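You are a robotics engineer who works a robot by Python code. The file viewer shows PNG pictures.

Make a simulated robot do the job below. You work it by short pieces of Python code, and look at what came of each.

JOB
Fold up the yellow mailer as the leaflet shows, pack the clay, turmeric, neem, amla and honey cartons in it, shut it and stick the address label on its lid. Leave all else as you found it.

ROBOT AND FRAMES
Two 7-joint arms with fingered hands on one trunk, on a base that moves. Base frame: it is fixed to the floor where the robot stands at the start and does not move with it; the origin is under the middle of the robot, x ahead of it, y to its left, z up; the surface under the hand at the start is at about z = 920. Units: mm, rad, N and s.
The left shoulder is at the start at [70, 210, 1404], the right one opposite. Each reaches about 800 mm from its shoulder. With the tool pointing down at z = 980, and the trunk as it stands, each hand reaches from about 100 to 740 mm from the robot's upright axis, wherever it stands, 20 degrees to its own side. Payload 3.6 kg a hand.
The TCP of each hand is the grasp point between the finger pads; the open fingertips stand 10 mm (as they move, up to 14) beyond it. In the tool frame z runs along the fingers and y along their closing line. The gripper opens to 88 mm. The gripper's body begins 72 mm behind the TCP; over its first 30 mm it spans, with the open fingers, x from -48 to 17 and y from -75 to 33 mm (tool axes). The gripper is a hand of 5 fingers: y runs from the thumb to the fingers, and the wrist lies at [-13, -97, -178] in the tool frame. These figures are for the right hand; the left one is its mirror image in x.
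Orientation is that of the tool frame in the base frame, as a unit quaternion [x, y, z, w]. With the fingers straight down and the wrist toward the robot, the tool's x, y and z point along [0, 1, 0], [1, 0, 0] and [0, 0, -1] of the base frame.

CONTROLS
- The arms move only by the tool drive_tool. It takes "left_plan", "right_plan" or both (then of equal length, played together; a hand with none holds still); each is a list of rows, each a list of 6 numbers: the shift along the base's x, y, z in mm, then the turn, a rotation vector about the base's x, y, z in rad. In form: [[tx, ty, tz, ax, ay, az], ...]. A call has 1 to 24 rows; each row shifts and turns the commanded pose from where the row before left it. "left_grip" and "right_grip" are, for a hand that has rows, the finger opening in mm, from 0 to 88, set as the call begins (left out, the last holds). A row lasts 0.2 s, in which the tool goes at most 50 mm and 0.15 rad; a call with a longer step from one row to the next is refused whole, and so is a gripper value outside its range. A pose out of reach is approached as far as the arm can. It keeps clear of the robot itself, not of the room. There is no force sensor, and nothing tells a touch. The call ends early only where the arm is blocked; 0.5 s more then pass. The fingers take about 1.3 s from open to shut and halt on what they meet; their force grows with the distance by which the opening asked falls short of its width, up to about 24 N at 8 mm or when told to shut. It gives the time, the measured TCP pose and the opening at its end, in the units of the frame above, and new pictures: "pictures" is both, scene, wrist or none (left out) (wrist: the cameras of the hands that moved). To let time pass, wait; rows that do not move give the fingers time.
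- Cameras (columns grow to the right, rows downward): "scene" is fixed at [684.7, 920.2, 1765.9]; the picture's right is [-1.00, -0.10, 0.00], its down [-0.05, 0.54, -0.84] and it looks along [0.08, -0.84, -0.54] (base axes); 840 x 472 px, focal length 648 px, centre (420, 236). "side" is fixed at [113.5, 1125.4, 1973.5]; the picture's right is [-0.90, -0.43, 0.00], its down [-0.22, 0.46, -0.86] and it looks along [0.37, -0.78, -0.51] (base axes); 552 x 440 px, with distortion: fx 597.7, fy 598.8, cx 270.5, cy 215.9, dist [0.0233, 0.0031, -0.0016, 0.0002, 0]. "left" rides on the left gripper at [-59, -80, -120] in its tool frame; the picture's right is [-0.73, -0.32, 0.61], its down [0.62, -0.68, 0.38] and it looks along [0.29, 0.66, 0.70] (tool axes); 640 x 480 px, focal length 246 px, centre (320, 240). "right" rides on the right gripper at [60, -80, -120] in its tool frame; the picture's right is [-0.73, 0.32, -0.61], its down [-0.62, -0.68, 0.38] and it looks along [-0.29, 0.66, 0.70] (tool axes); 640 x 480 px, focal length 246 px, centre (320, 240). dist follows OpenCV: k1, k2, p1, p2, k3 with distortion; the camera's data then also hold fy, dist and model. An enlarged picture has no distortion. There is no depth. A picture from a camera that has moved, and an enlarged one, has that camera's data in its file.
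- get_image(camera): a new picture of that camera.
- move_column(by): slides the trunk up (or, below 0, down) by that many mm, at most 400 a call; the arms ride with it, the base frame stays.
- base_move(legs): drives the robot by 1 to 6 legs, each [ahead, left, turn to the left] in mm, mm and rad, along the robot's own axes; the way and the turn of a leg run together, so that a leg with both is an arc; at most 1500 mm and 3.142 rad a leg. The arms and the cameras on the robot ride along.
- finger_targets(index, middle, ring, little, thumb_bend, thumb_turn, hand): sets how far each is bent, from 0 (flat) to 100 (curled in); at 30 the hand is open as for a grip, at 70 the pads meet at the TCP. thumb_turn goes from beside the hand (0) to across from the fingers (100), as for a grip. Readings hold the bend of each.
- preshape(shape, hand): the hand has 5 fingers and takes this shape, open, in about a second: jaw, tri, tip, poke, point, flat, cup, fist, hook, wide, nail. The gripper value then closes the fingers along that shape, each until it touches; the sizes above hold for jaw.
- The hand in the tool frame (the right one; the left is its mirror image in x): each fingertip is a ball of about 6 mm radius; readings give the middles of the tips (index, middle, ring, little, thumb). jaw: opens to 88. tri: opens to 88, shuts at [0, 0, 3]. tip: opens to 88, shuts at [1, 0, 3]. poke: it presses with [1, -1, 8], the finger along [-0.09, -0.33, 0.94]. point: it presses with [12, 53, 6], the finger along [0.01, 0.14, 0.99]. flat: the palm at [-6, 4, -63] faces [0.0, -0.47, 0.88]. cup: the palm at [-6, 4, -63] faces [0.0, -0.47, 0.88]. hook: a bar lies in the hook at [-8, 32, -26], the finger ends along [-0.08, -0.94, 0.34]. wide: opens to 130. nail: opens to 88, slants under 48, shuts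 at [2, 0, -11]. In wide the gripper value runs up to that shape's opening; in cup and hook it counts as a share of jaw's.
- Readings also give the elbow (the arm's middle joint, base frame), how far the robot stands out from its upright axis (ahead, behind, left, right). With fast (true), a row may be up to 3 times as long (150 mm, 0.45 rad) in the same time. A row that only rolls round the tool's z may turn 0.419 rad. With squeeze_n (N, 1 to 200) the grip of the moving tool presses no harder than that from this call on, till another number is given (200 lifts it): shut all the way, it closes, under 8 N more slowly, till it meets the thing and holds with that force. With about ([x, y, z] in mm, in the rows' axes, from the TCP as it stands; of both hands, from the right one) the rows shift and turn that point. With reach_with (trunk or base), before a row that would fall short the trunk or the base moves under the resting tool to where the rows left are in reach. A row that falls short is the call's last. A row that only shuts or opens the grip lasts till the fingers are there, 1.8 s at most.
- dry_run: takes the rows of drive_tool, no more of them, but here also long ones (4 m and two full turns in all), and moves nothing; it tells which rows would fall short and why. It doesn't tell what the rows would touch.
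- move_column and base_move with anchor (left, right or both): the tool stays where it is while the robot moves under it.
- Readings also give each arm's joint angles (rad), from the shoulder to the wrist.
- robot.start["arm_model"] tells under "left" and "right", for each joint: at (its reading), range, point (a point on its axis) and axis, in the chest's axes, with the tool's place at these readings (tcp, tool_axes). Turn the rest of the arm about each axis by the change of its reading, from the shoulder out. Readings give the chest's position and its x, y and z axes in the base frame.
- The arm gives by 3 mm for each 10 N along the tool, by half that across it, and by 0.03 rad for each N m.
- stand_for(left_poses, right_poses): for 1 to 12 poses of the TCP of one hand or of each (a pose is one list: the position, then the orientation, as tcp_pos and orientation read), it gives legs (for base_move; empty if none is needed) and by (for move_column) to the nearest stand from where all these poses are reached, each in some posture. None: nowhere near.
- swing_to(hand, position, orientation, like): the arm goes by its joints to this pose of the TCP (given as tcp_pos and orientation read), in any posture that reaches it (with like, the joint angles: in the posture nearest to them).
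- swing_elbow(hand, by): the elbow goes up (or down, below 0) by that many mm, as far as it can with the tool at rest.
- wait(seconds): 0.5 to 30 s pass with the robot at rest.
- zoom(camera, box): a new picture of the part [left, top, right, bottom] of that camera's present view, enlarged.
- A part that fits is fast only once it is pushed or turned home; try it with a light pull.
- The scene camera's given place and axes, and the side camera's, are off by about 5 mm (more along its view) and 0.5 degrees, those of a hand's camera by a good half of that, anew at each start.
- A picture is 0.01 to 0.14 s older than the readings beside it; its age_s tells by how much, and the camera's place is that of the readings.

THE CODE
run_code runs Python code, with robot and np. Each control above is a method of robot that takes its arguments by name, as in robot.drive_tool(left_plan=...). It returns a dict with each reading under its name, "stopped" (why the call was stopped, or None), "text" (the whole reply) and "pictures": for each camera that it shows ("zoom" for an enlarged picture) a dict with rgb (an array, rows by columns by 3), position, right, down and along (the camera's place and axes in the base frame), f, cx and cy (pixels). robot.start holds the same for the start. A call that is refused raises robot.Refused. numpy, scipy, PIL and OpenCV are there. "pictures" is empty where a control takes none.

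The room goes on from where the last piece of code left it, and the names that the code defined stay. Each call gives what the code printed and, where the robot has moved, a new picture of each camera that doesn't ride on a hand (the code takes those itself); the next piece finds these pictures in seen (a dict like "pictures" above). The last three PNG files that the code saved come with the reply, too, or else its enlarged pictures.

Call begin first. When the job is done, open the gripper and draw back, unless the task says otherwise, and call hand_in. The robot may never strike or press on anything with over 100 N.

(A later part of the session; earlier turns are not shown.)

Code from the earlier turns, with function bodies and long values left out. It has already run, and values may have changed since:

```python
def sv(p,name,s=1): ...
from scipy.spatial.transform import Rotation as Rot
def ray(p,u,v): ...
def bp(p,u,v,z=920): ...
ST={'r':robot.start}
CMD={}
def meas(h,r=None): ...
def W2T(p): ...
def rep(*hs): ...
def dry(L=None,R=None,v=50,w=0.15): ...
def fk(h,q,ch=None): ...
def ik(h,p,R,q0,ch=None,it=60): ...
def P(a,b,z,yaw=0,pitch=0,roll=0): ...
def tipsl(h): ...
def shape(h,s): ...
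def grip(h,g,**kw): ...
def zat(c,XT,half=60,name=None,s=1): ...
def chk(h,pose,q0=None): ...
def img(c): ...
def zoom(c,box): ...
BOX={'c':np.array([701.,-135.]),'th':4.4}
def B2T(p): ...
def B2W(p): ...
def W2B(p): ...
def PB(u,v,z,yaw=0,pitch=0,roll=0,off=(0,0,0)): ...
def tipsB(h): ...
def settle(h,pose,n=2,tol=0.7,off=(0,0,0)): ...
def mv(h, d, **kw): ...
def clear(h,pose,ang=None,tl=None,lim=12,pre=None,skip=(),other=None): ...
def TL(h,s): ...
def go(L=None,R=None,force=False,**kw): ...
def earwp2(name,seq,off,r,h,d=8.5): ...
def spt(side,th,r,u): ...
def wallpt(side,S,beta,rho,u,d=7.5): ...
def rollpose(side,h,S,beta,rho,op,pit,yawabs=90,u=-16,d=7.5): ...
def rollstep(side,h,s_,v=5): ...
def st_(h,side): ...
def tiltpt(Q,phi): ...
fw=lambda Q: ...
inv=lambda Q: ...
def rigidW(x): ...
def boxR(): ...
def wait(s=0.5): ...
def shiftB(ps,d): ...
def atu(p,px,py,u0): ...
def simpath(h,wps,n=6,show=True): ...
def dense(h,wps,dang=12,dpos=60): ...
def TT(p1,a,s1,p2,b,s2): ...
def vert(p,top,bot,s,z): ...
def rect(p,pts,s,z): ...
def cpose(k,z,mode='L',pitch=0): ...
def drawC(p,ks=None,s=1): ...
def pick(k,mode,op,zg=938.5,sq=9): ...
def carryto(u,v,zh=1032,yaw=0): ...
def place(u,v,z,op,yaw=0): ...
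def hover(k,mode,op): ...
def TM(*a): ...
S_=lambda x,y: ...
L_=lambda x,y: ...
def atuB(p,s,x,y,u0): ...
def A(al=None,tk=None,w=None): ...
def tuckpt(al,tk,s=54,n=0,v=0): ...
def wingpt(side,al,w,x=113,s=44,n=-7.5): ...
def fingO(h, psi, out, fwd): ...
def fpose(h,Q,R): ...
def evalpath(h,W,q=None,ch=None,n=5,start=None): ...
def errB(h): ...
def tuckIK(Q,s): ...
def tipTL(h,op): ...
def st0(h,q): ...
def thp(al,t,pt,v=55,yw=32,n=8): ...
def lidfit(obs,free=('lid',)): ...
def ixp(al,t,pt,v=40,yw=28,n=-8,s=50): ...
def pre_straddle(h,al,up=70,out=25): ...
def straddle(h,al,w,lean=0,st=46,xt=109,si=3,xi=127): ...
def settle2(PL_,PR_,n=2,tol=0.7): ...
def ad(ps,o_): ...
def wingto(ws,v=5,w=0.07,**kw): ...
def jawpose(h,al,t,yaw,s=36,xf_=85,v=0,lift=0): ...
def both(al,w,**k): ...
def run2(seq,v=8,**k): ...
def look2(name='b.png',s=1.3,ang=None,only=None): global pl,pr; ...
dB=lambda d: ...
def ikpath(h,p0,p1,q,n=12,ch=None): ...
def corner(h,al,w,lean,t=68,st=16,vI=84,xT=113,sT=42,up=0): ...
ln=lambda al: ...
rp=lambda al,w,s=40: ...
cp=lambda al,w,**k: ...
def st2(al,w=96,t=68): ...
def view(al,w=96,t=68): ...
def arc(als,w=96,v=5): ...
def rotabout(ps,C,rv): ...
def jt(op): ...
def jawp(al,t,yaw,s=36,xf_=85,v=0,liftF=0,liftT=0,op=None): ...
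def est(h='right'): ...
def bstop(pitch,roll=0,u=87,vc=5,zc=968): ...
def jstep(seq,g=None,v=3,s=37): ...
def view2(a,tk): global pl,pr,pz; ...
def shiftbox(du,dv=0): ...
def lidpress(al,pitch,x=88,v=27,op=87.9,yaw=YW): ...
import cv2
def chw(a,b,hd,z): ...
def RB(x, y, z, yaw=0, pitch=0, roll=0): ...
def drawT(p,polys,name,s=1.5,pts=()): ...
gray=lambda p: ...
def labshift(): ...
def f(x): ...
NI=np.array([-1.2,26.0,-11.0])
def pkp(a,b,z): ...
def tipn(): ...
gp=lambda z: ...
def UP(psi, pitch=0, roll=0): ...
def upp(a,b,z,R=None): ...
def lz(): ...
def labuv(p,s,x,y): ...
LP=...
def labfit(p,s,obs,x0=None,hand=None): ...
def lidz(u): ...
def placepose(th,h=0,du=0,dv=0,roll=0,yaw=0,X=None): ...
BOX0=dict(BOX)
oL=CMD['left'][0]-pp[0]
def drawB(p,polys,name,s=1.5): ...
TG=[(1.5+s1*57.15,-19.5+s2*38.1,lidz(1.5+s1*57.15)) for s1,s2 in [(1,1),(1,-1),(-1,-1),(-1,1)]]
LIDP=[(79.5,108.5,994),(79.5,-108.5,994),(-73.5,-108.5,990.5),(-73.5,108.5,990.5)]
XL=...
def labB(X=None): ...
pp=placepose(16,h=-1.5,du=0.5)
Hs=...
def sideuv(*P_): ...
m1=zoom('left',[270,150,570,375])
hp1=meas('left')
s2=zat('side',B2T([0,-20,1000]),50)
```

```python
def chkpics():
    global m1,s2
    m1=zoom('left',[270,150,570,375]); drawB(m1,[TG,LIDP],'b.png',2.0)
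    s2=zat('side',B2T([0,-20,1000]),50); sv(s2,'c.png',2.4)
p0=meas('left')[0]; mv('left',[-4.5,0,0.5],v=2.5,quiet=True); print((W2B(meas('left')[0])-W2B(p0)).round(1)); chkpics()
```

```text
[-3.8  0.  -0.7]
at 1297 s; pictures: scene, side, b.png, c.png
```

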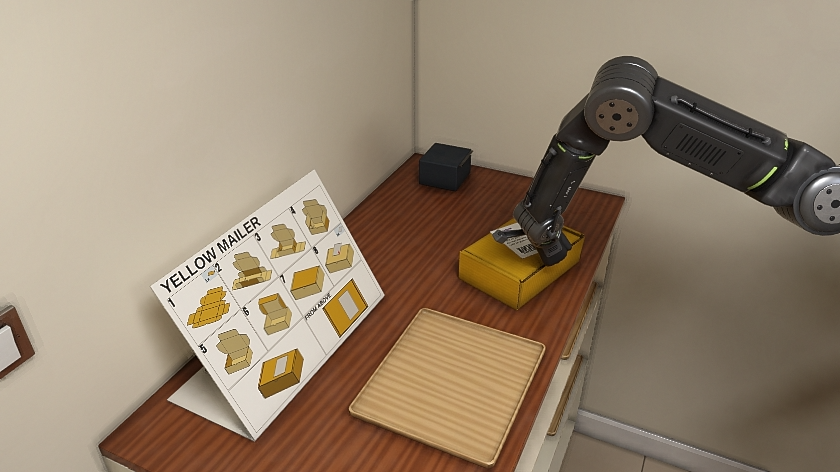

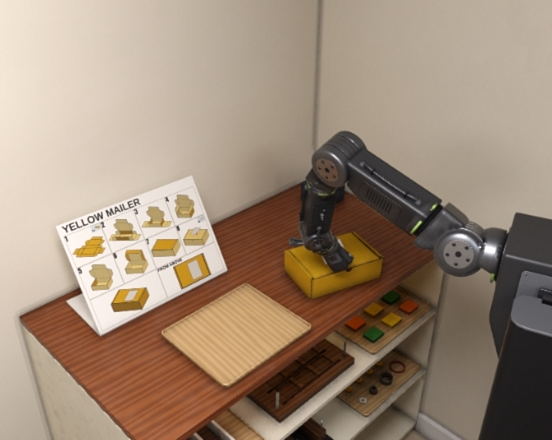

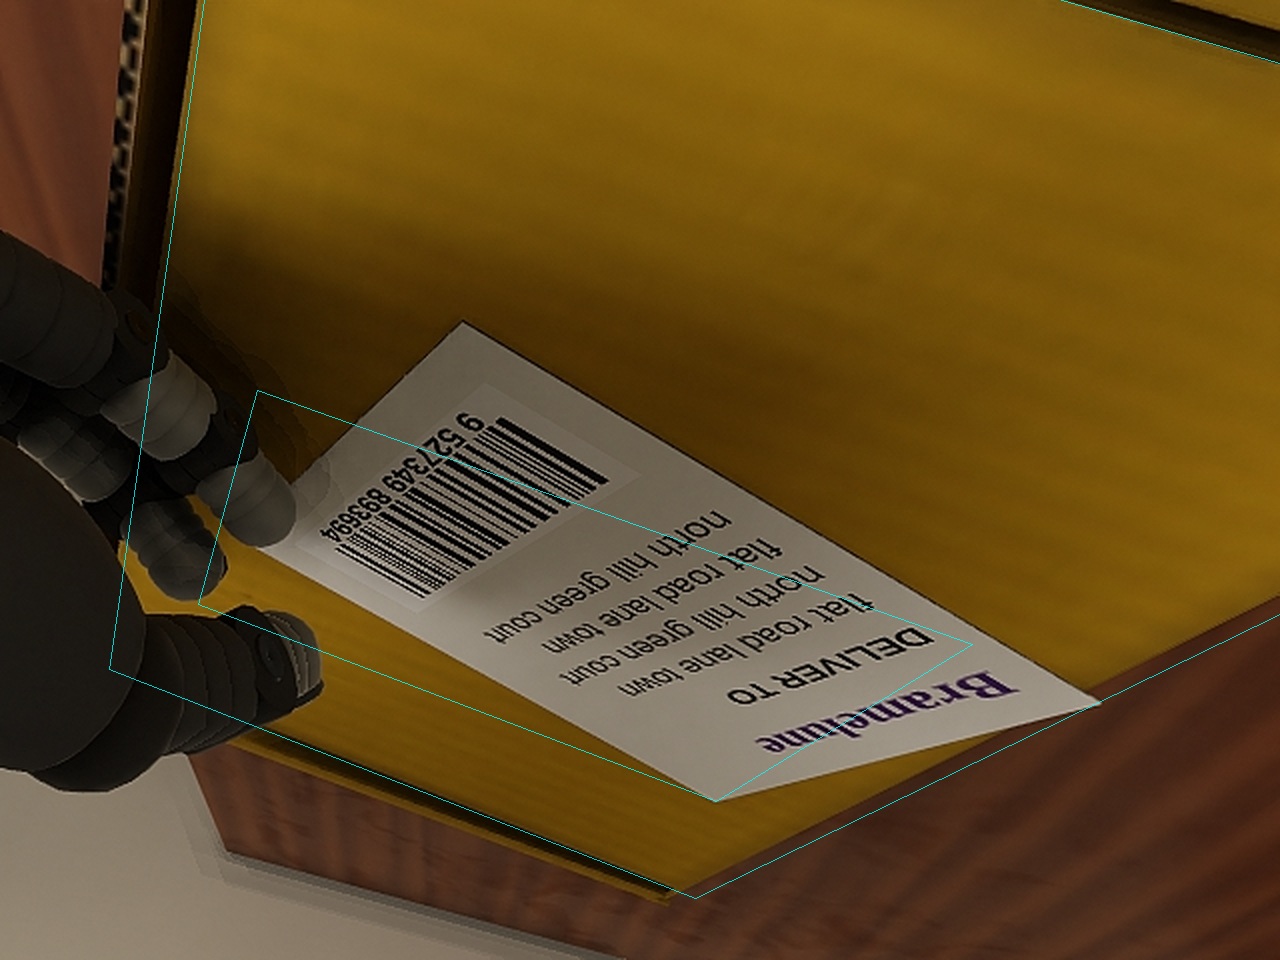

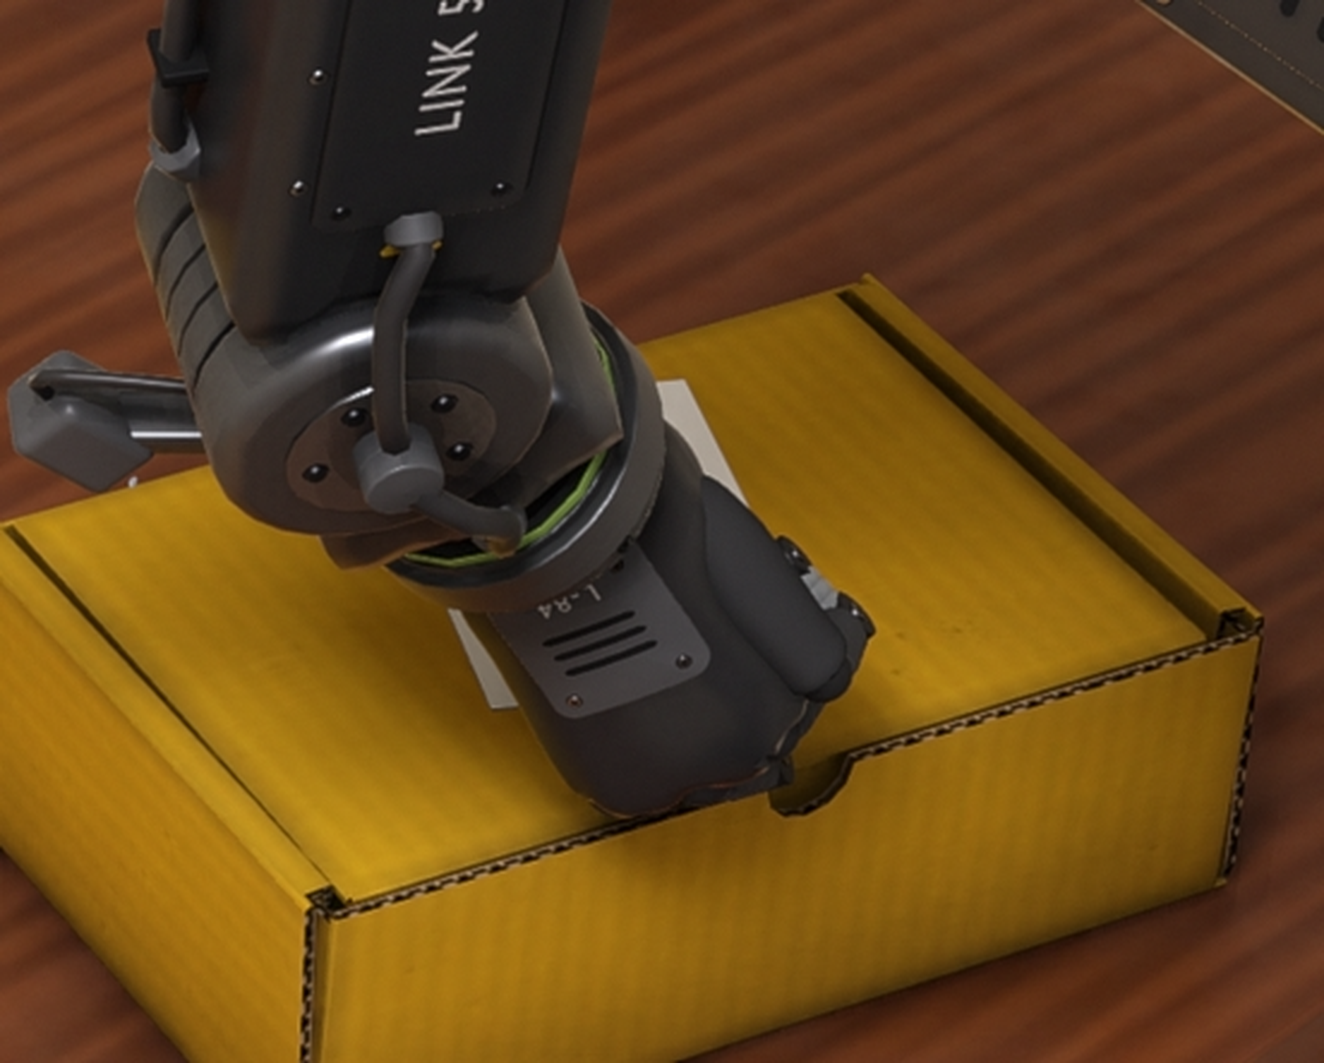

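```python
print([W2B(bp(m1,x/2,y/2,z)).round(1)[:2].tolist() for x,y,z in [(1101,703,994),(715,801,993.7),(463,321,991.5)]])
mv('left',[-5,5,25],v=8,quiet=True); mv('left',[0,10,70],v=25)
# back to fingers-down through joint space
qa=np.array(ST['r']['left_joint angles']); tgt=P(560,60,1120,-45,10); qb,e,pts=ik('left',*tgt,np.array([0.5,1.6,-0.9,1.5,1.0,-0.8,0.8])); print(qa.round(2),qb.round(2),e)
WJ=[]
for s in np.linspace(0,1,17)[1:]:
    p_,R_,pts,_=fk('left',qa+(qb-qa)*s); WJ.append((p_,Rot.from_matrix(R_))); print(W2T(p_).round(0),clear('left',WJ[-1],lim=60))
dry(L=WJ)
s1=zat('scene',B2T([0,0,990]),75); sv(s1,'a.png',1.6)
```

```text
[[79.8, 15.6], [58.2, -57.5], [-30.7, 47.7]]
L t1299 T [ 578.1    4.5 1118.4] err [ 1.9 -0.5  0.5] rot [ 0.3 -0.1  0.2] g 9.0 elbT [ 397.  165. 1513.] q [-0.23  2.36 -1.12  1.87 -2.2  -0.79  1.54]
[-0.23  2.36 -1.12  1.87 -2.2  -0.79  1.54] [ 0.77  2.33 -1.43  2.2   0.62 -0.23  1.33] 0.03606700375416944
[ 602.    2. 1136.] 
[ 622.    4. 1152.] 
[ 641.   11. 1166.] 
[ 656.   22. 1177.] 
[ 668.   36. 1183.] 
[ 676.   52. 1186.] 
[ 679.   67. 1184.] 
[ 678.   82. 1179.] 
[ 673.   94. 1171.] 
[ 664.  102. 1161.] 
[ 651.  106. 1150.] 
[ 636.  105. 1139.] 
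[ 618.  100. 1130.] 
[ 599.   90. 1123.] 
[ 579.   76. 1120.] 
[ 560.   60. 1120.] 
every row is in reach
left fingertips at the last pose, as now bent (base frame): [[546.0, -150.0, 1118.0], [559.0, -144.0, 1118.0], [561.0, -115.0, 1165.0], [570.0, -109.0, 1169.0], [544.0, -127.0, 1115.0]]
at 1299 s; pictures: scene, side, a.png
```

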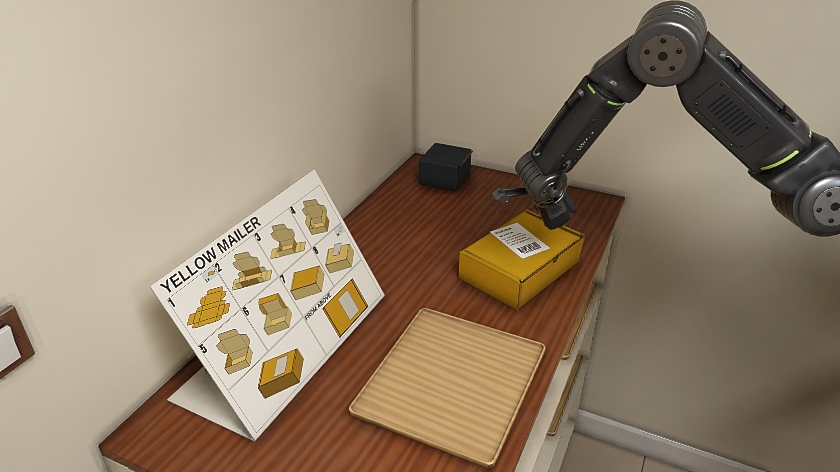

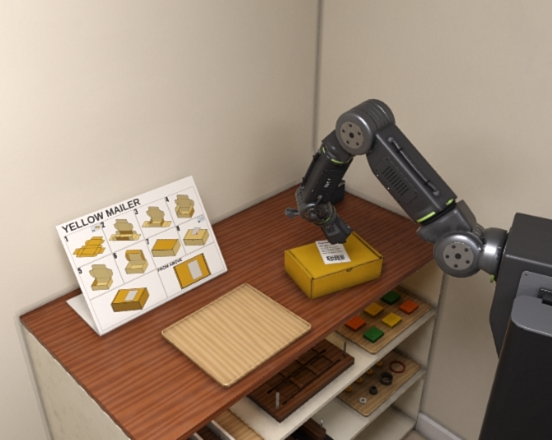

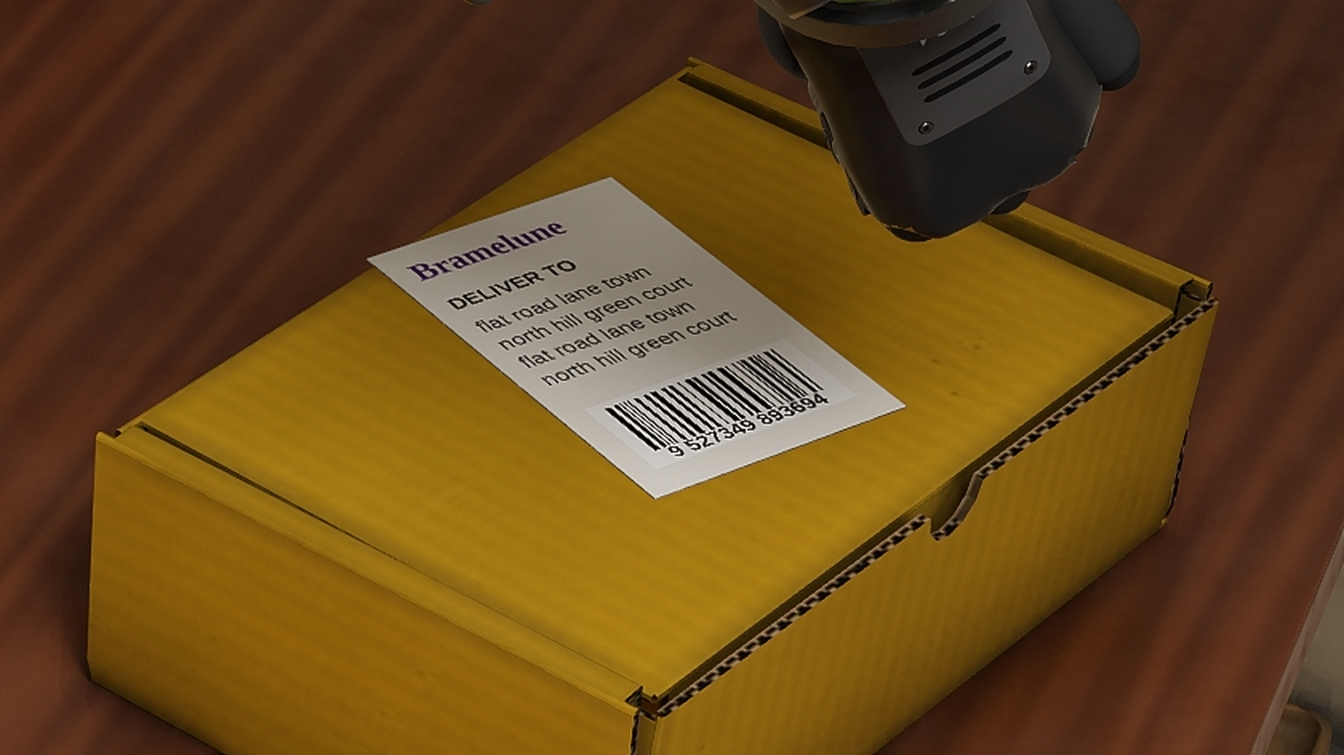

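```python
print([W2T(w[0]).round(0) for w in WJ])
go(L=WJ,v=30)
rep() if False else None
print(ST['r']['left_joint angles'], W2T(meas('left')[0]))
```

```text
[array([ 602.,    2., 1136.]), array([ 622.,    4., 1152.]), array([ 641.,   11., 1166.]), array([ 656.,   22., 1177.]), array([ 668.,   36., 1183.]), array([ 676.,   52., 1186.]), array([ 679.,   67., 1184.]), array([ 678.,   82., 1179.]), array([ 673.,   94., 1171.]), array([ 664.,  102., 1161.]), array([ 651.,  106., 1150.]), array([ 636.,  105., 1139.]), array([ 618.,  100., 1130.]), array([ 599.,   90., 1123.]), array([ 579.,   76., 1120.]), array([ 560.,   60., 1120.])]
L t1307 T [ 561.6   58.2 1119.2] err [ 1.6 -1.8 -0.8] rot [-0.   0.3  0.3] g 9.0 elbT [ 346.  310. 1487.] q [ 0.55  2.35 -1.36  2.19 -0.1  -0.17  2.14]
[0.553, 2.351, -1.36, 2.189, -0.099, -0.169, 2.142] [ 561.57   58.18 1119.2 ]
at 1307 s; pictures: scene, side
```

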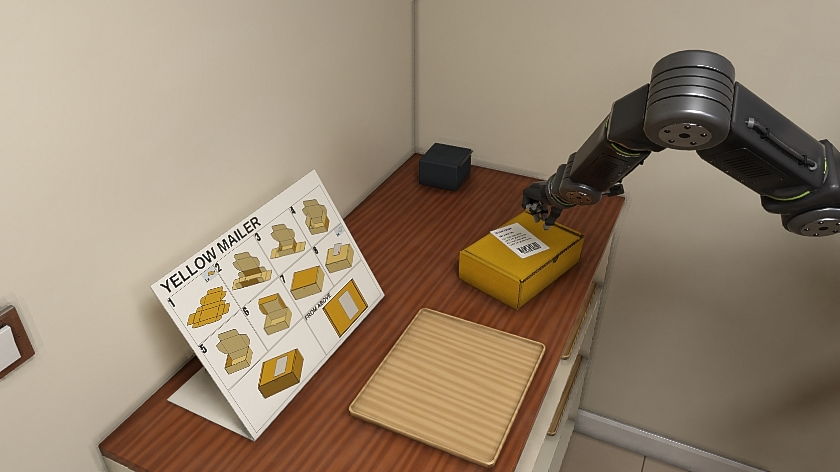

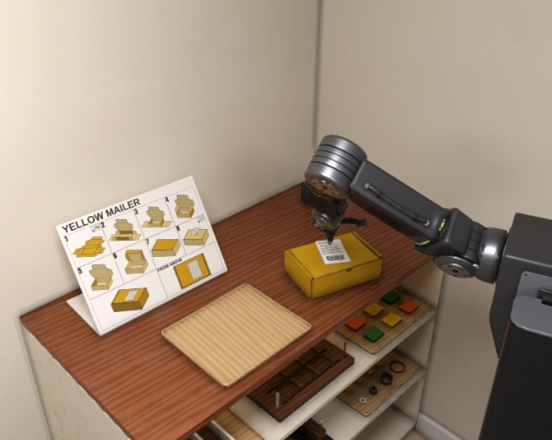

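```python
z1=zoom('scene',[295,255,395,345]); sv(z1,'a.png',1.3)
z2=zat('scene',B2T([0,0,990]),80); sv(z2,'b.png',1.4)
pl=img('left'); drawB(pl,[TG,LIDP],'c.png',2)
print(TG,LIDP)
```

```text
[(58.65, 18.6, np.float64(993.5608870717926)), (58.65, -57.6, np.float64(993.5608870717926)), (-55.65, -57.6, np.float64(990.9670572168006)), (-55.65, 18.6, np.float64(990.9670572168006))] [(79.5, 108.5, 994), (79.5, -108.5, 994), (-73.5, -108.5, 990.5), (-73.5, 108.5, 990.5)]
at 1307 s; pictures: a.png, b.png, c.png
```

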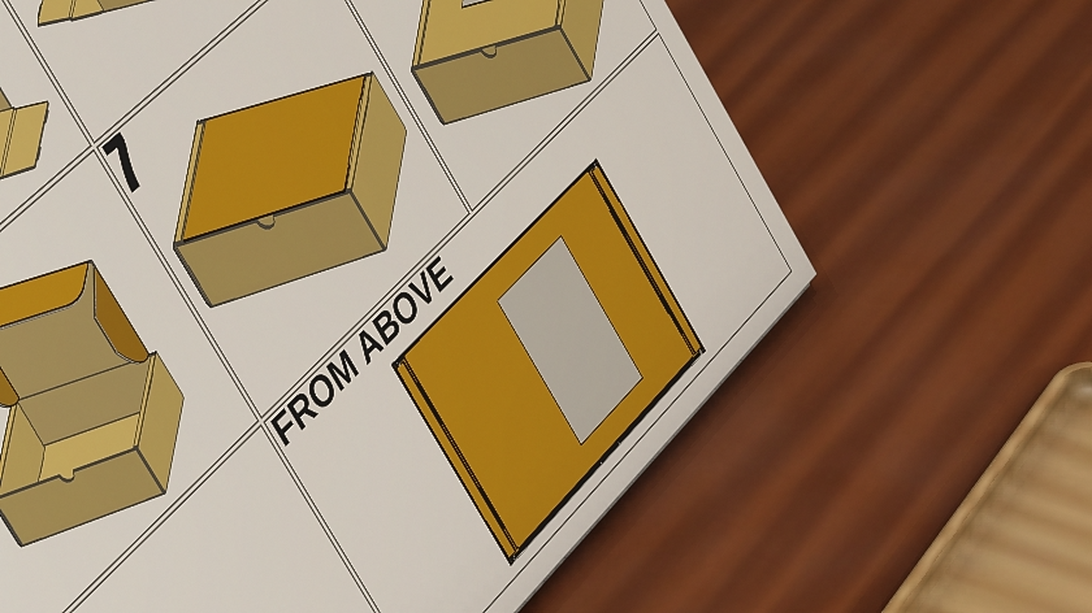

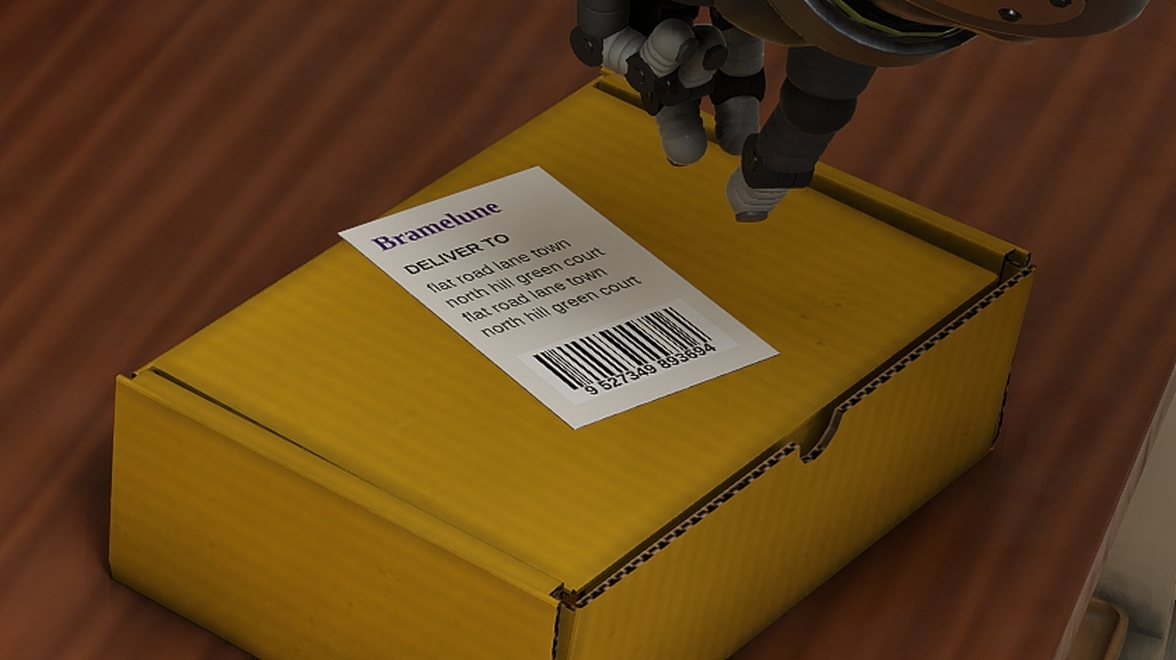

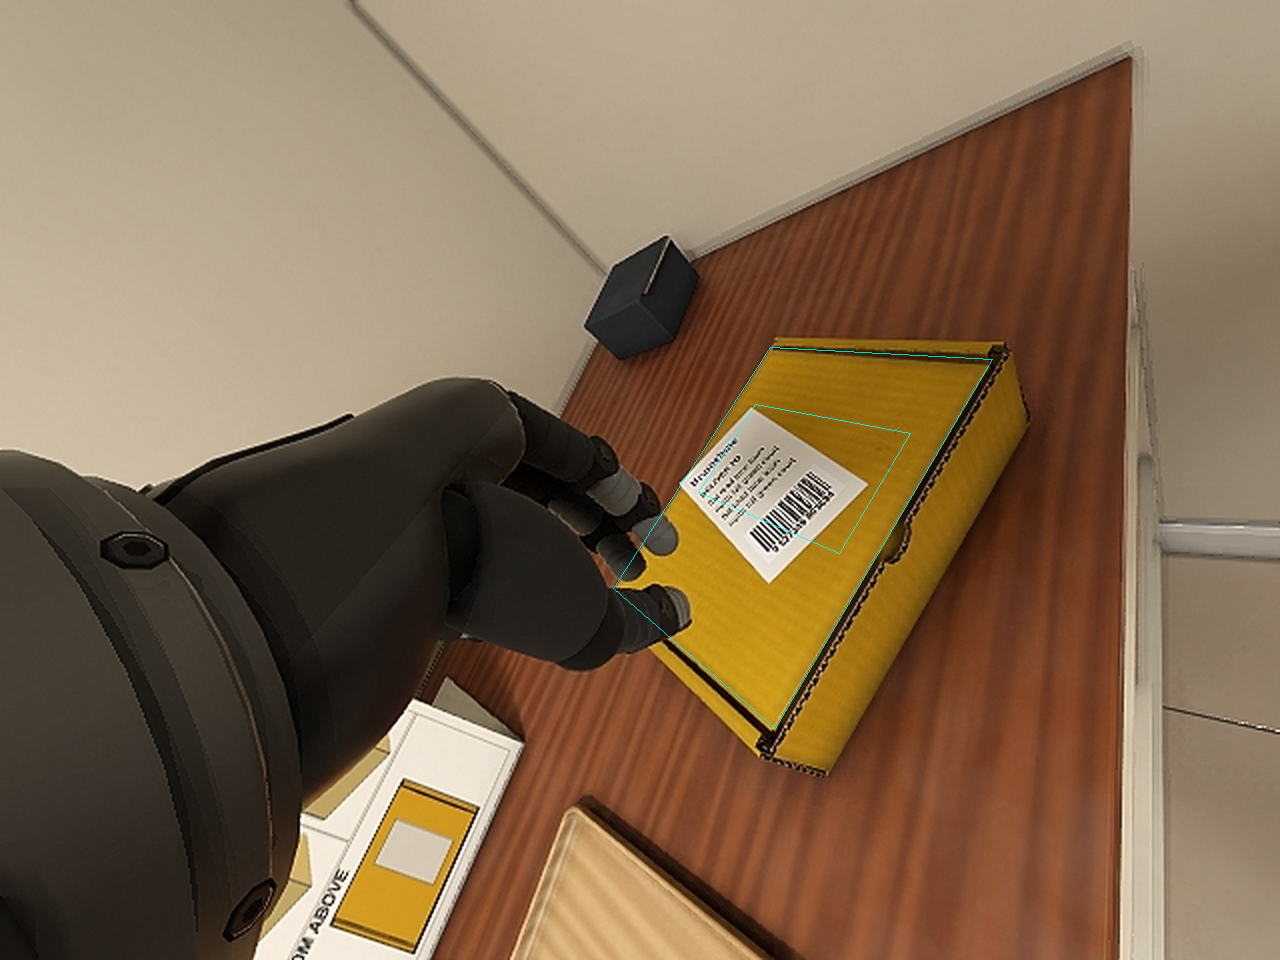

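```python
shape('left','nail'); grip('left',40,squeeze_n=5); wait(0.5)
print(np.round(ST['r']['left_fingertips'],1), ST['r']['left_bend'])
print(ST['r']['robot x, y, heading'], W2T(ST['r']['chest position']))
for nm,ps in (('A',PB(-20,30,1000,-90,8)),('A2',PB(-20,0,1000,-90,8)),('A3',PB(-20,30,1000,-106,8)),('B',PB(50,-20,1000,0,-6)),('B2',PB(50,-20,1000,-15,-6)),('C',PB(0,-40,1000,-90,-6)),('D',PB(-30,-20,1000,0,8))):
    print(nm,chk('left',ps))
print([ (j['range']) for j in robot.start['arm_model']['left']['joints']] if 'joints' in robot.start['arm_model']['left'] else robot.start['arm_model']['left'])
z=zoom('left',[270,215,390,335]); sv(z,'a.png',1.5)
z=zat('scene',W2T(meas('left')[0]),35); sv(z,'b.png',1.2)
```

```text
[[ -0.8  27.   -9.5]
 [  6.1  -2.8 -39.6]
 [ 20.5  -6.1 -46.9]
 [ 30.9  -6.4 -52.1]
 [  0.6 -27.2 -11. ]] [59.0, 93.0, 95.0, 96.0, 38.0, 100.0]
[-12.7, 146.8, -1.569] [ -63.88  132.23 1318.9 ]
A e0.1 q[ 1.11  1.65 -1.74  1.22 -0.32  0.91  1.38] elb[ 448.  248. 1313.] wr[ 657.  107. 1163.]
A2 e0.1 q[ 1.01  1.62 -1.61  1.26 -0.37  0.85  1.46] elb[ 451.  238. 1310.] wr[ 648.   79. 1163.]
A3 e0.0 q[ 1.1   1.53 -1.71  1.01 -0.37  1.2   1.21] elb[ 457.  215. 1296.] wr[ 686.   90. 1163.]
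B e0.0 q[-1.02  2.47 -0.48  1.45  1.13  0.03  2.17] elb[ 420.   13. 1419.] wr[ 591.  -38. 1187.]
B2 e0.1 q[-0.93  2.31 -0.4   1.43  0.68  0.05  2.21] elb[ 439.   59. 1416.] wr[ 602.  -21. 1187.]
C e0.0 q[ 0.13  1.31 -0.21  1.22 -1.31  1.12  2.06] elb[ 449.  207. 1238.] wr[ 643.   -7. 1187.]
D e0.0 q[ 0.    1.72 -0.67  1.97  0.45 -0.95  1.94] elb[ 454.  226. 1346.] wr[ 473.   -2. 1163.]
{'at': [1.47847, 0.14242, -1.74795, 1.47882, 0.83566, -1.28247, 1.51756], 'range': [[-1.15192, 2.96706], [-0.40143, 2.56563], [-2.56563, 2.56563], [0.03491, 2.51327], [-2.86234, 2.86234], [-1.41372, 1.41372], [-3.00197, 3.00197]], 'point': [[67.1, 144.5, 0.1], [67.1, 212.4, 0.0], [157.8, 225.5, -8.3], [373.1, 227.5, -32.9], [421.3, 145.0, -53.1], [463.5, -44.6, -91.5], [496.7, -44.7, -135.3]], 'axis': [[0.0, -1.0, 0.0015], [0.0901, 0.0015, 0.9959], [-0.9858, -0.1418, 0.0894], [-0.1136, 0.1729, -0.9784], [-0.2133, 0.9575, 0.194], [-0.7959, -0.0551, -0.6029], [-0.6038, 0.0009, 0.7971]], 'slides': [False, False, False, False, False, False, False], 'tcp': [560.8, -57.5, -269.1], 'tool_axes': [[-0.0009, 1.0, -0.0019], [1.0, 0.0009, 0.0025], [0.0025, -0.0019, -1.0]]}
at 1310 s; pictures: scene, side, a.png, b.png
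```

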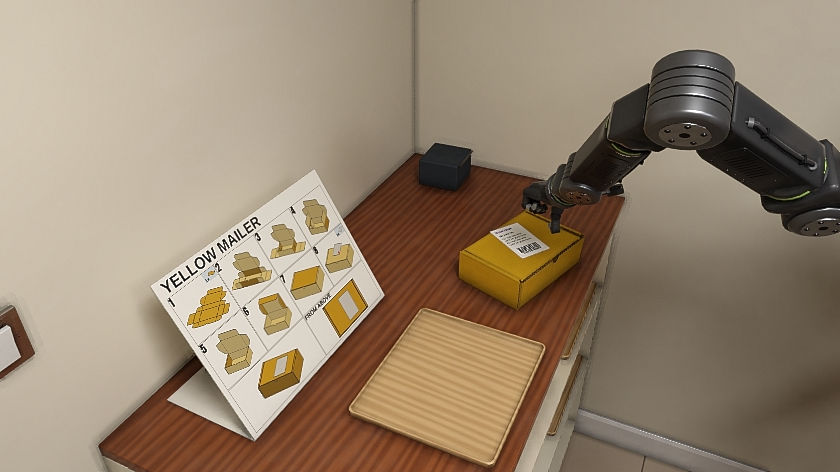

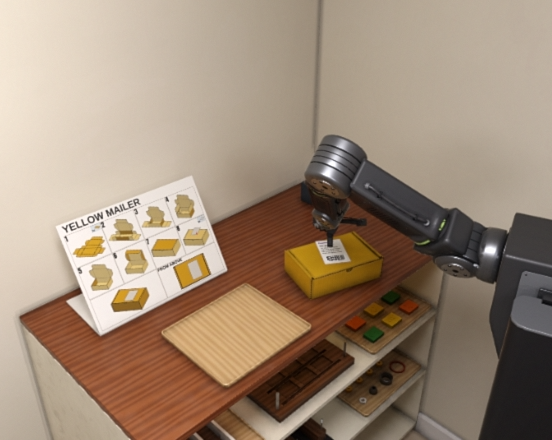

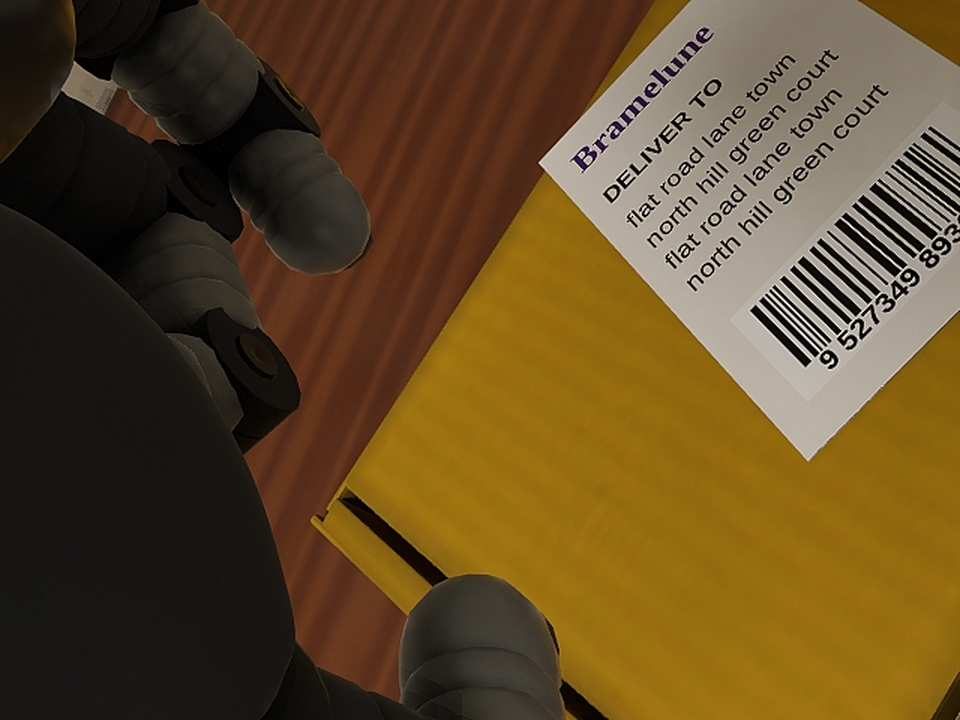

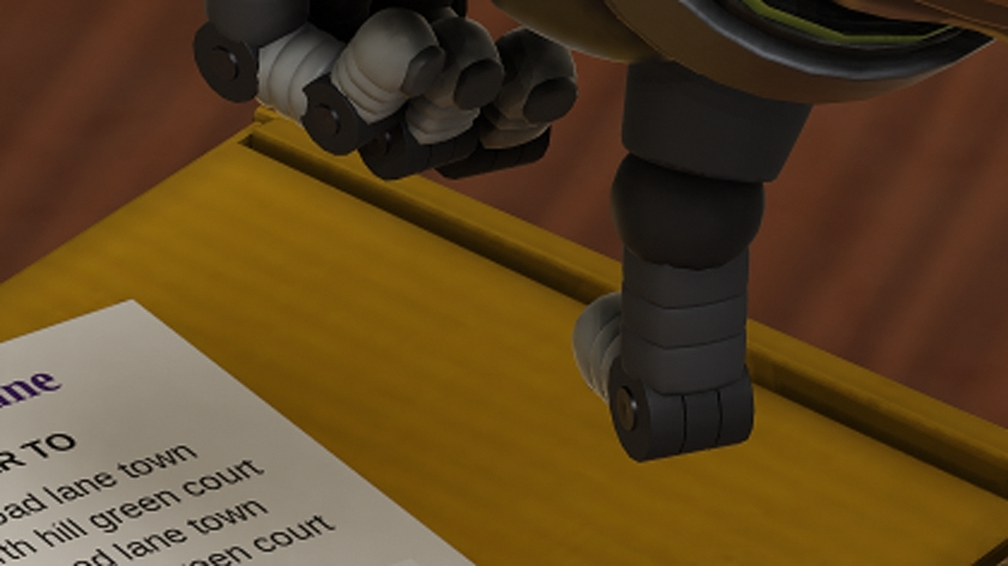

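```python
NT=np.array([0.6,-27.2,-11.])
def pT(u,v,z,yaw=-100,pitch=6): return PB(u,v,z,yaw,pitch,off=NT)
def pI(u,v,z,yaw=0,pitch=-6): return PB(u,v,z,yaw,pitch,off=NI)
W=[pT(-15,70,1080),pT(-15,62,1022)]
simpath('left',W)
go(L=W,v=30); wait(0.5)
print(tipsB('left').round(1))
pl=img('left'); drawB(pl,[TG,LIDP],'c.png',2)
z=zat('scene',B2T([-10,40,1010]),40); sv(z,'b.png',1.3)
z=zat('side',B2T([-10,40,1010]),35); sv(z,'a.png',1.5)
```

```text
e0.2 [ 0.89  1.72 -1.32  1.21 -0.51  1.17  1.47] [ 445.  256. 1334.] [ 676.  104. 1239.]
e0.2 [ 0.85  1.62 -1.42  1.14 -0.42  1.09  1.34] [ 452.  236. 1313.] [ 673.   96. 1181.]
L t1314 T [ 611.9   -1.5 1012.3] err [ 2.  -1.4 -1.6] rot [0.  0.2 0.1] g 40.6 elbT [ 452.  229. 1311.] q [ 0.84  1.61 -1.42  1.11 -0.41  1.1   1.33]
[[ -23.1    8.  1024.7]
 [ -10.6   39.2 1051.5]
 [   4.3   40.7 1058.3]
 [  14.7   39.8 1063.4]
 [ -12.5   61.1 1020.4]]
at 1314 s; pictures: scene, side, c.png, b.png, a.png
```

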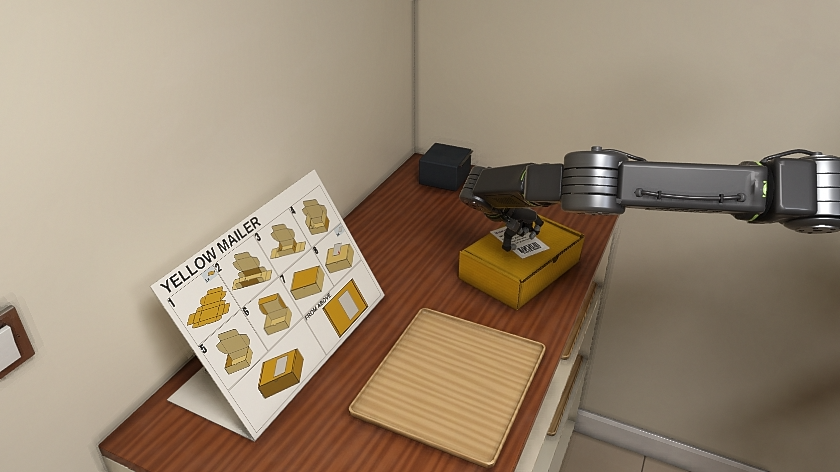

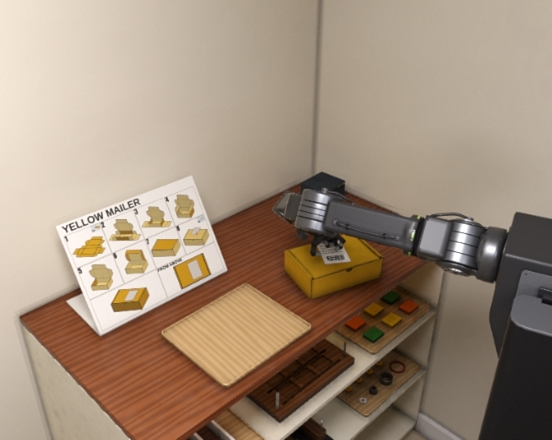

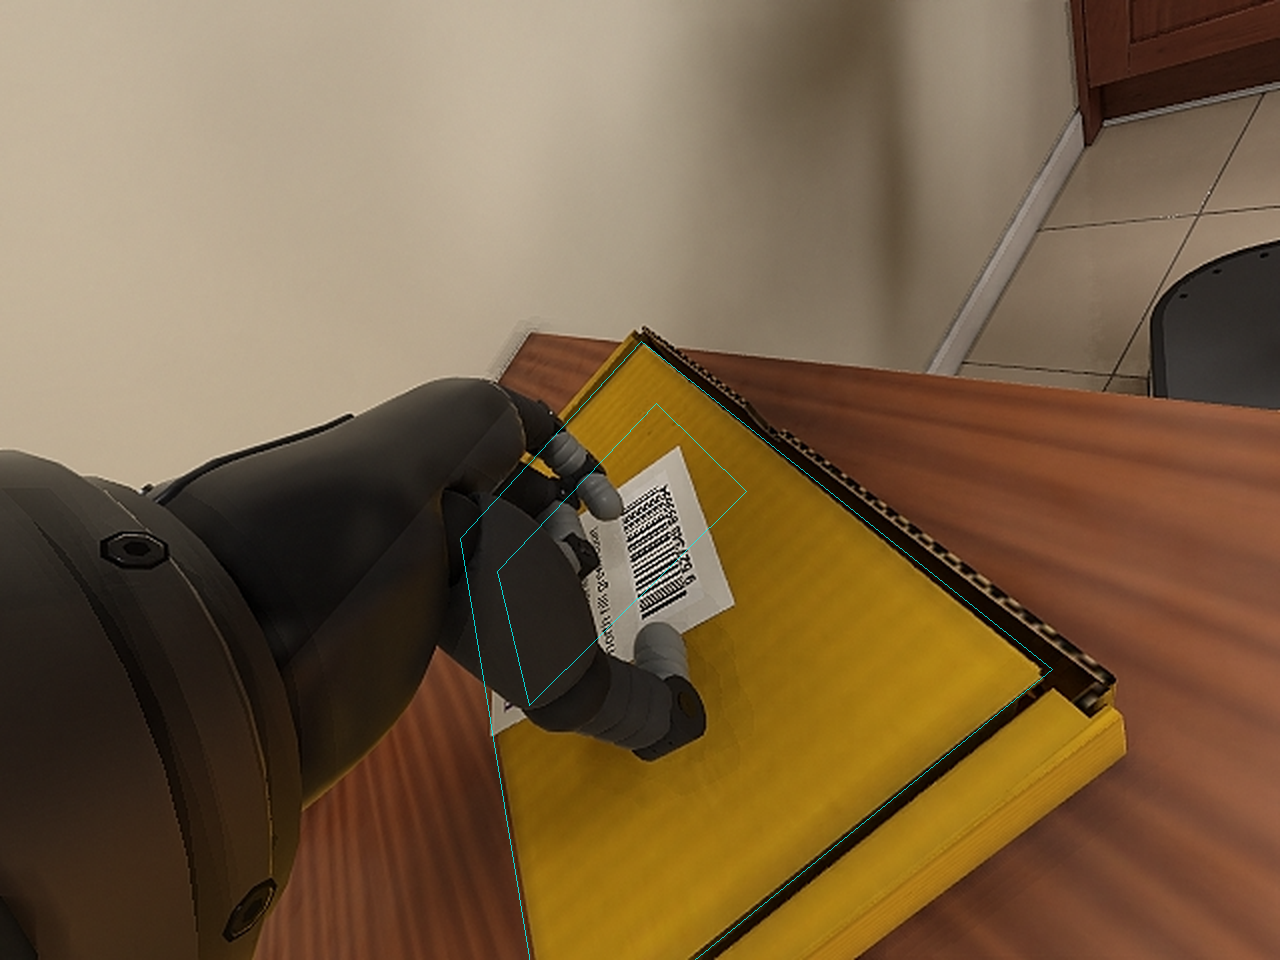

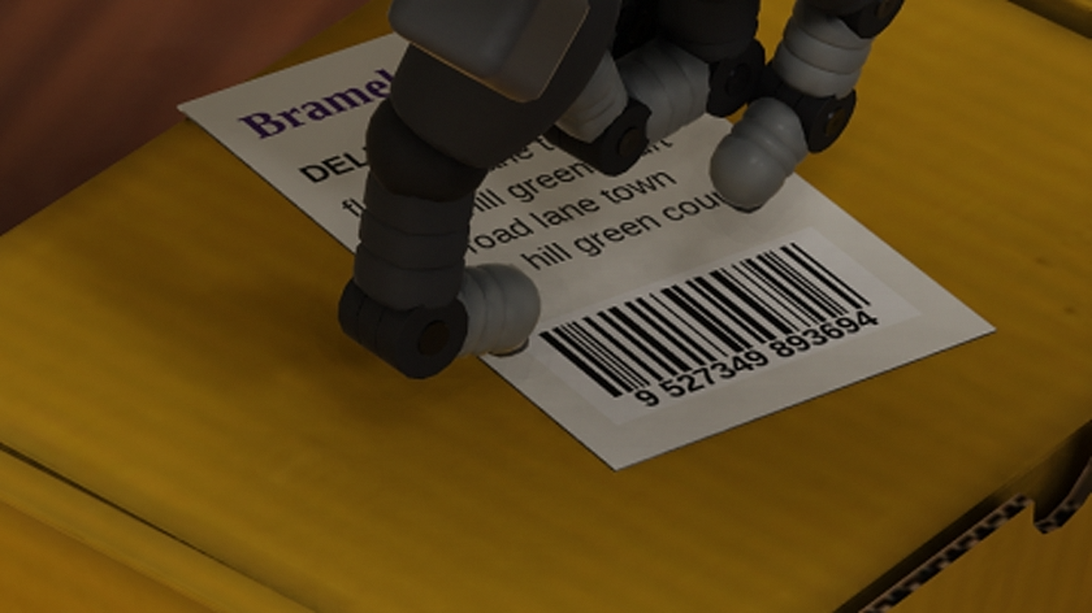

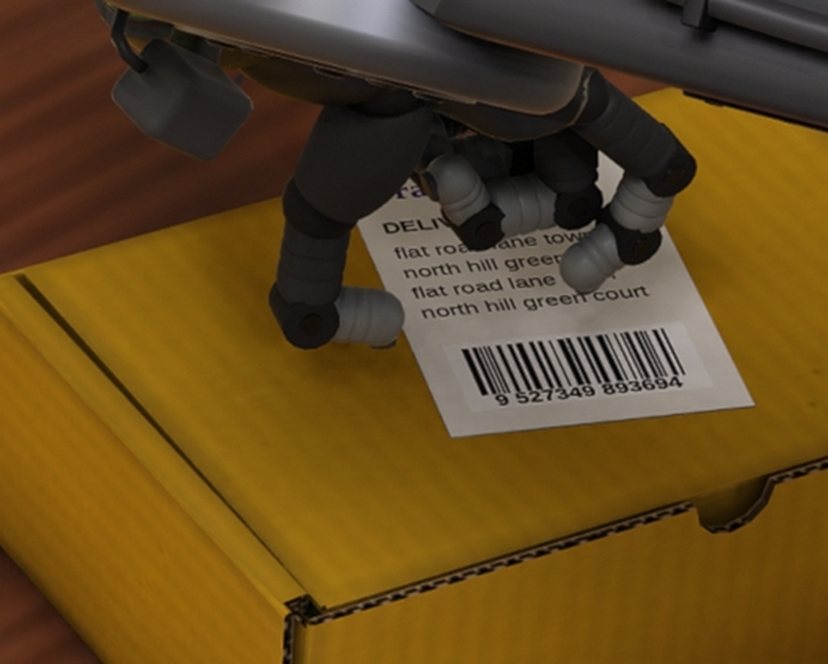

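```python
zs=zat('scene',B2T([-10,40,1010]),40); zd=zat('side',B2T([-10,40,1010]),35)
def rayB(p,x,y,true=False):
    o,d=ray(p,x,y); Bx=BOX0 if true else BOX
    o=W2T(o); d=W2T(d); o=o-np.r_[Bx['c'],0]; Rz=Rot.from_euler('z',-Bx['th'],degrees=True)
    return Rz.apply(o),Rz.apply(d)
def triB(rs):
    A_=np.zeros((3,3));b=np.zeros(3)
    for o,d in rs:
        M=np.eye(3)-np.outer(d,d); A_+=M;b+=M@o
    X=np.linalg.solve(A_,b); return X,[round(float(np.linalg.norm(np.cross(X-o,d))),1) for o,d in rs]
def onz(r,z): return r[0]+r[1]*(z-r[0][2])/r[1][2]
# offsets from label corner NL
NLl=onz(rayB(pl,735/2,604/2),992.2); NLs=onz(rayB(zs,616/1.3,469/1.3,True),992.2); NLd=onz(rayB(zd,451/1.5,436/1.5,True),992.2)
NRl=onz(rayB(pl,680/2,446/2),991.8); NRs=onz(rayB(zs,996/1.3,329/1.3,True),991.8); NRd=onz(rayB(zd,755/1.5,406/1.5,True),991.8)
print(NLl,NLs,NLd,NRl,NRs,NRd)
def sh(r,d): return (r[0]+d,r[1])
bolt=triB([rayB(pl,685/2,703/2),sh(rayB(zs,432/1.3,337/1.3,True),NLl-NLs),sh(rayB(zd,313/1.5,322/1.5,True),NLl-NLd)])
nail=triB([sh(rayB(zs,522/1.3,346/1.3,True),NLl-NLs),sh(rayB(zd,393/1.5,346/1.5,True),NLl-NLd)])
ball=triB([rayB(pl,660/2,645/2),sh(rayB(zs,503/1.3,303/1.3,True),NLl-NLs),sh(rayB(zd,376/1.5,317/1.5,True),NLl-NLd)])
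print(bolt,nail,ball)
p,Q=meas('left')
for X in (bolt,nail,ball): print(Q.inv().apply(B2W(X[0])-p).round(1))
z=zat('scene',B2T([-10,62,1015]),20); sv(z,'b.png',1.)
z=zat('side',B2T([-10,62,1015]),20); sv(z,'a.png',1.5)
z=zoom('left',[290,295,390,390]); sv(z,'c.png',1.2)
```

```text
[-29.06  48.15 992.2 ] [-30.67  48.95 992.2 ] [-31.83  45.98 992.2 ] [-50.03 -23.39 991.8 ] [-49.99 -23.83 991.8 ] [-52.34 -26.88 991.8 ]
(array([ -14.29,   79.01, 1025.05]), [0.2, 0.3, 0.3]) (array([ -16.34,   57.89, 1013.51]), [0.1, 0.1]) (array([ -14.35,   61.48, 1022.12]), [0.3, 0.2, 0.5])
[ -4.3 -44.  -17.4]
[ -2.6 -24.2  -3.7]
[ -1.3 -27.1 -12.7]
at 1314 s; pictures: b.png, a.png, c.png
```

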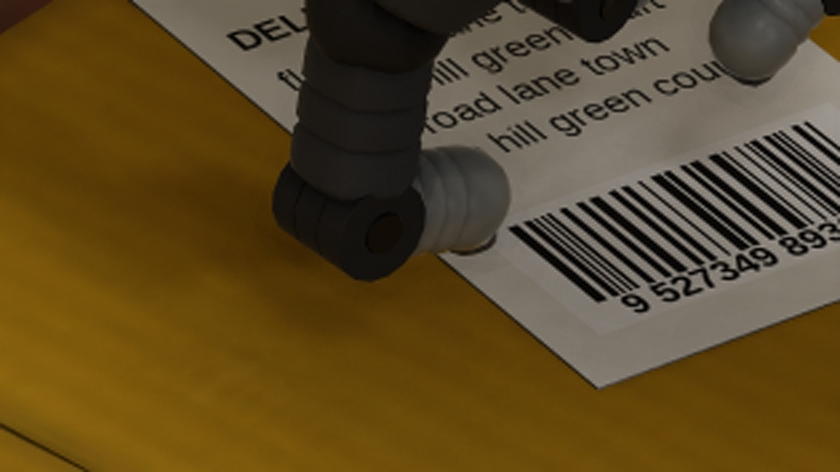

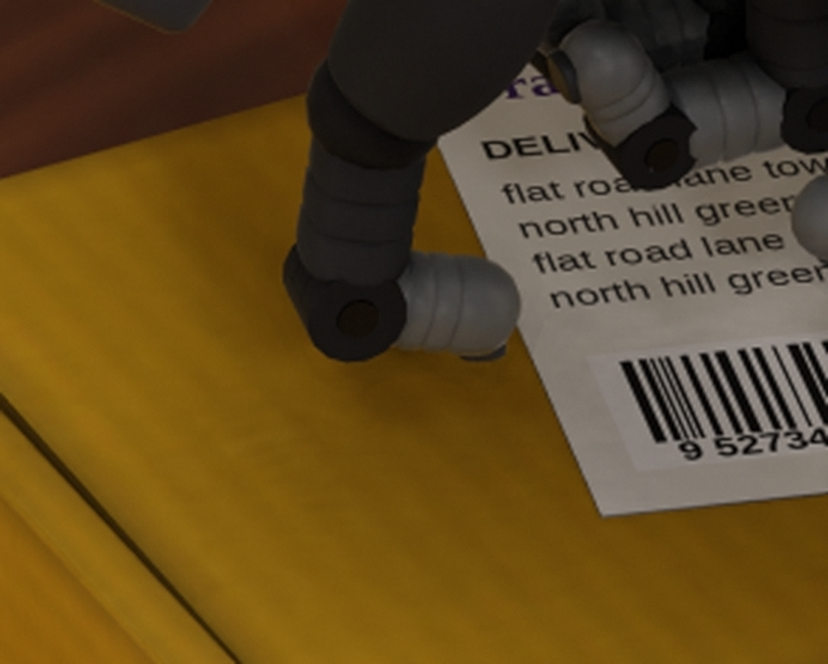

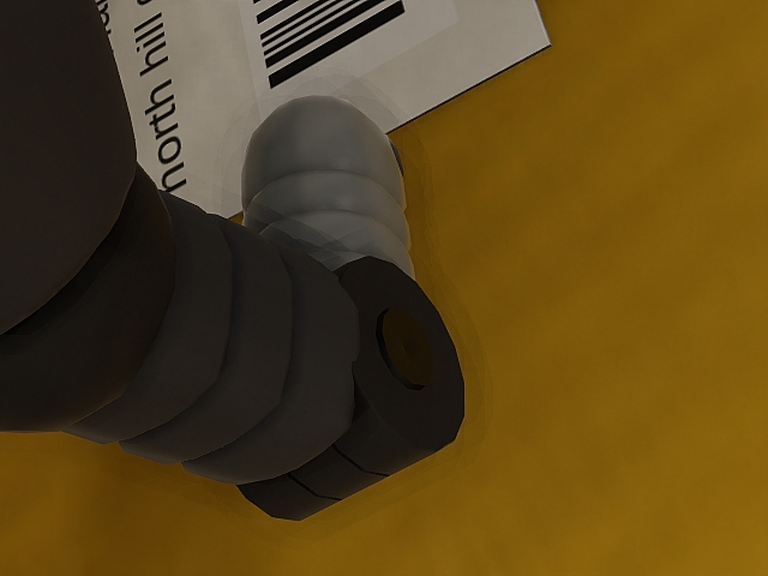

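```python
def pT(u,v,z,yaw=-105,pitch=7.5): return PB(u,v,z,yaw,pitch,off=NT)
def nailpos(off=NT): 
    p,Q=meas('left'); return W2B(p+Q.apply(off))
go(L=[pT(-11,55,1012),pT(-11,55,1005)],v=5,quiet=True); wait(0.5)
settle('left',pT(-11,55,1005),off=NT)
print(nailpos().round(1), W2B(CMD['left'][0]+CMD['left'][1].apply(NT)).round(1))
ref=zat('scene',B2T([-25,40,995]),30); ims=[]
for i in range(7):
    go(L=(CMD['left'][0]+[0,0,-1.0],CMD['left'][1]),quiet=True); wait(0.5)
    print(i,nailpos().round(1), W2B(CMD['left'][0]+CMD['left'][1].apply(NT)).round(1), np.round(ST['r']['left_fingertips'][4],1), ST['r']['left_bend'][4], ST['r']['left_grip_width'])
z=zat('scene',B2T([-15,50,995]),20); sv(z,'b.png',1.)
z=zat('side',B2T([-15,50,995]),20); sv(z,'a.png',1.5)
z=zoom('left',[290,275,390,370]); sv(z,'c.png',1.2)
```

```text
[ -10.8   55.5 1004.6] [ -14.4   55.4 1006.5]
0 [ -12.2   54.8 1004. ] [ -14.4   55.4 1005.5] [  0.6 -27.2 -11. ] 38.0 40.6
1 [ -11.6   55.  1002.8] [ -14.4   55.4 1004.5] [  0.6 -27.2 -11. ] 38.0 40.6
2 [ -11.9   54.6 1003.3] [ -14.4   55.4 1003.5] [  0.6 -27.2 -11. ] 38.0 40.6
3 [ -11.6   55.  1002.2] [ -14.4   55.4 1002.5] [  0.6 -27.2 -11. ] 38.0 40.6
4 [ -12.1   54.2 1000.1] [ -14.4   55.4 1001.5] [  0.6 -27.2 -11. ] 38.0 40.6
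5 [-11.4  53.5 998.7] [ -14.4   55.4 1000.5] [  0.6 -27.2 -11. ] 38.0 40.6
6 [-11.4  54.6 998.9] [-14.4  55.4 999.5] [  0.6 -27.2 -11. ] 38.0 40.6
at 1324 s; pictures: scene, side, b.png, a.png, c.png
```

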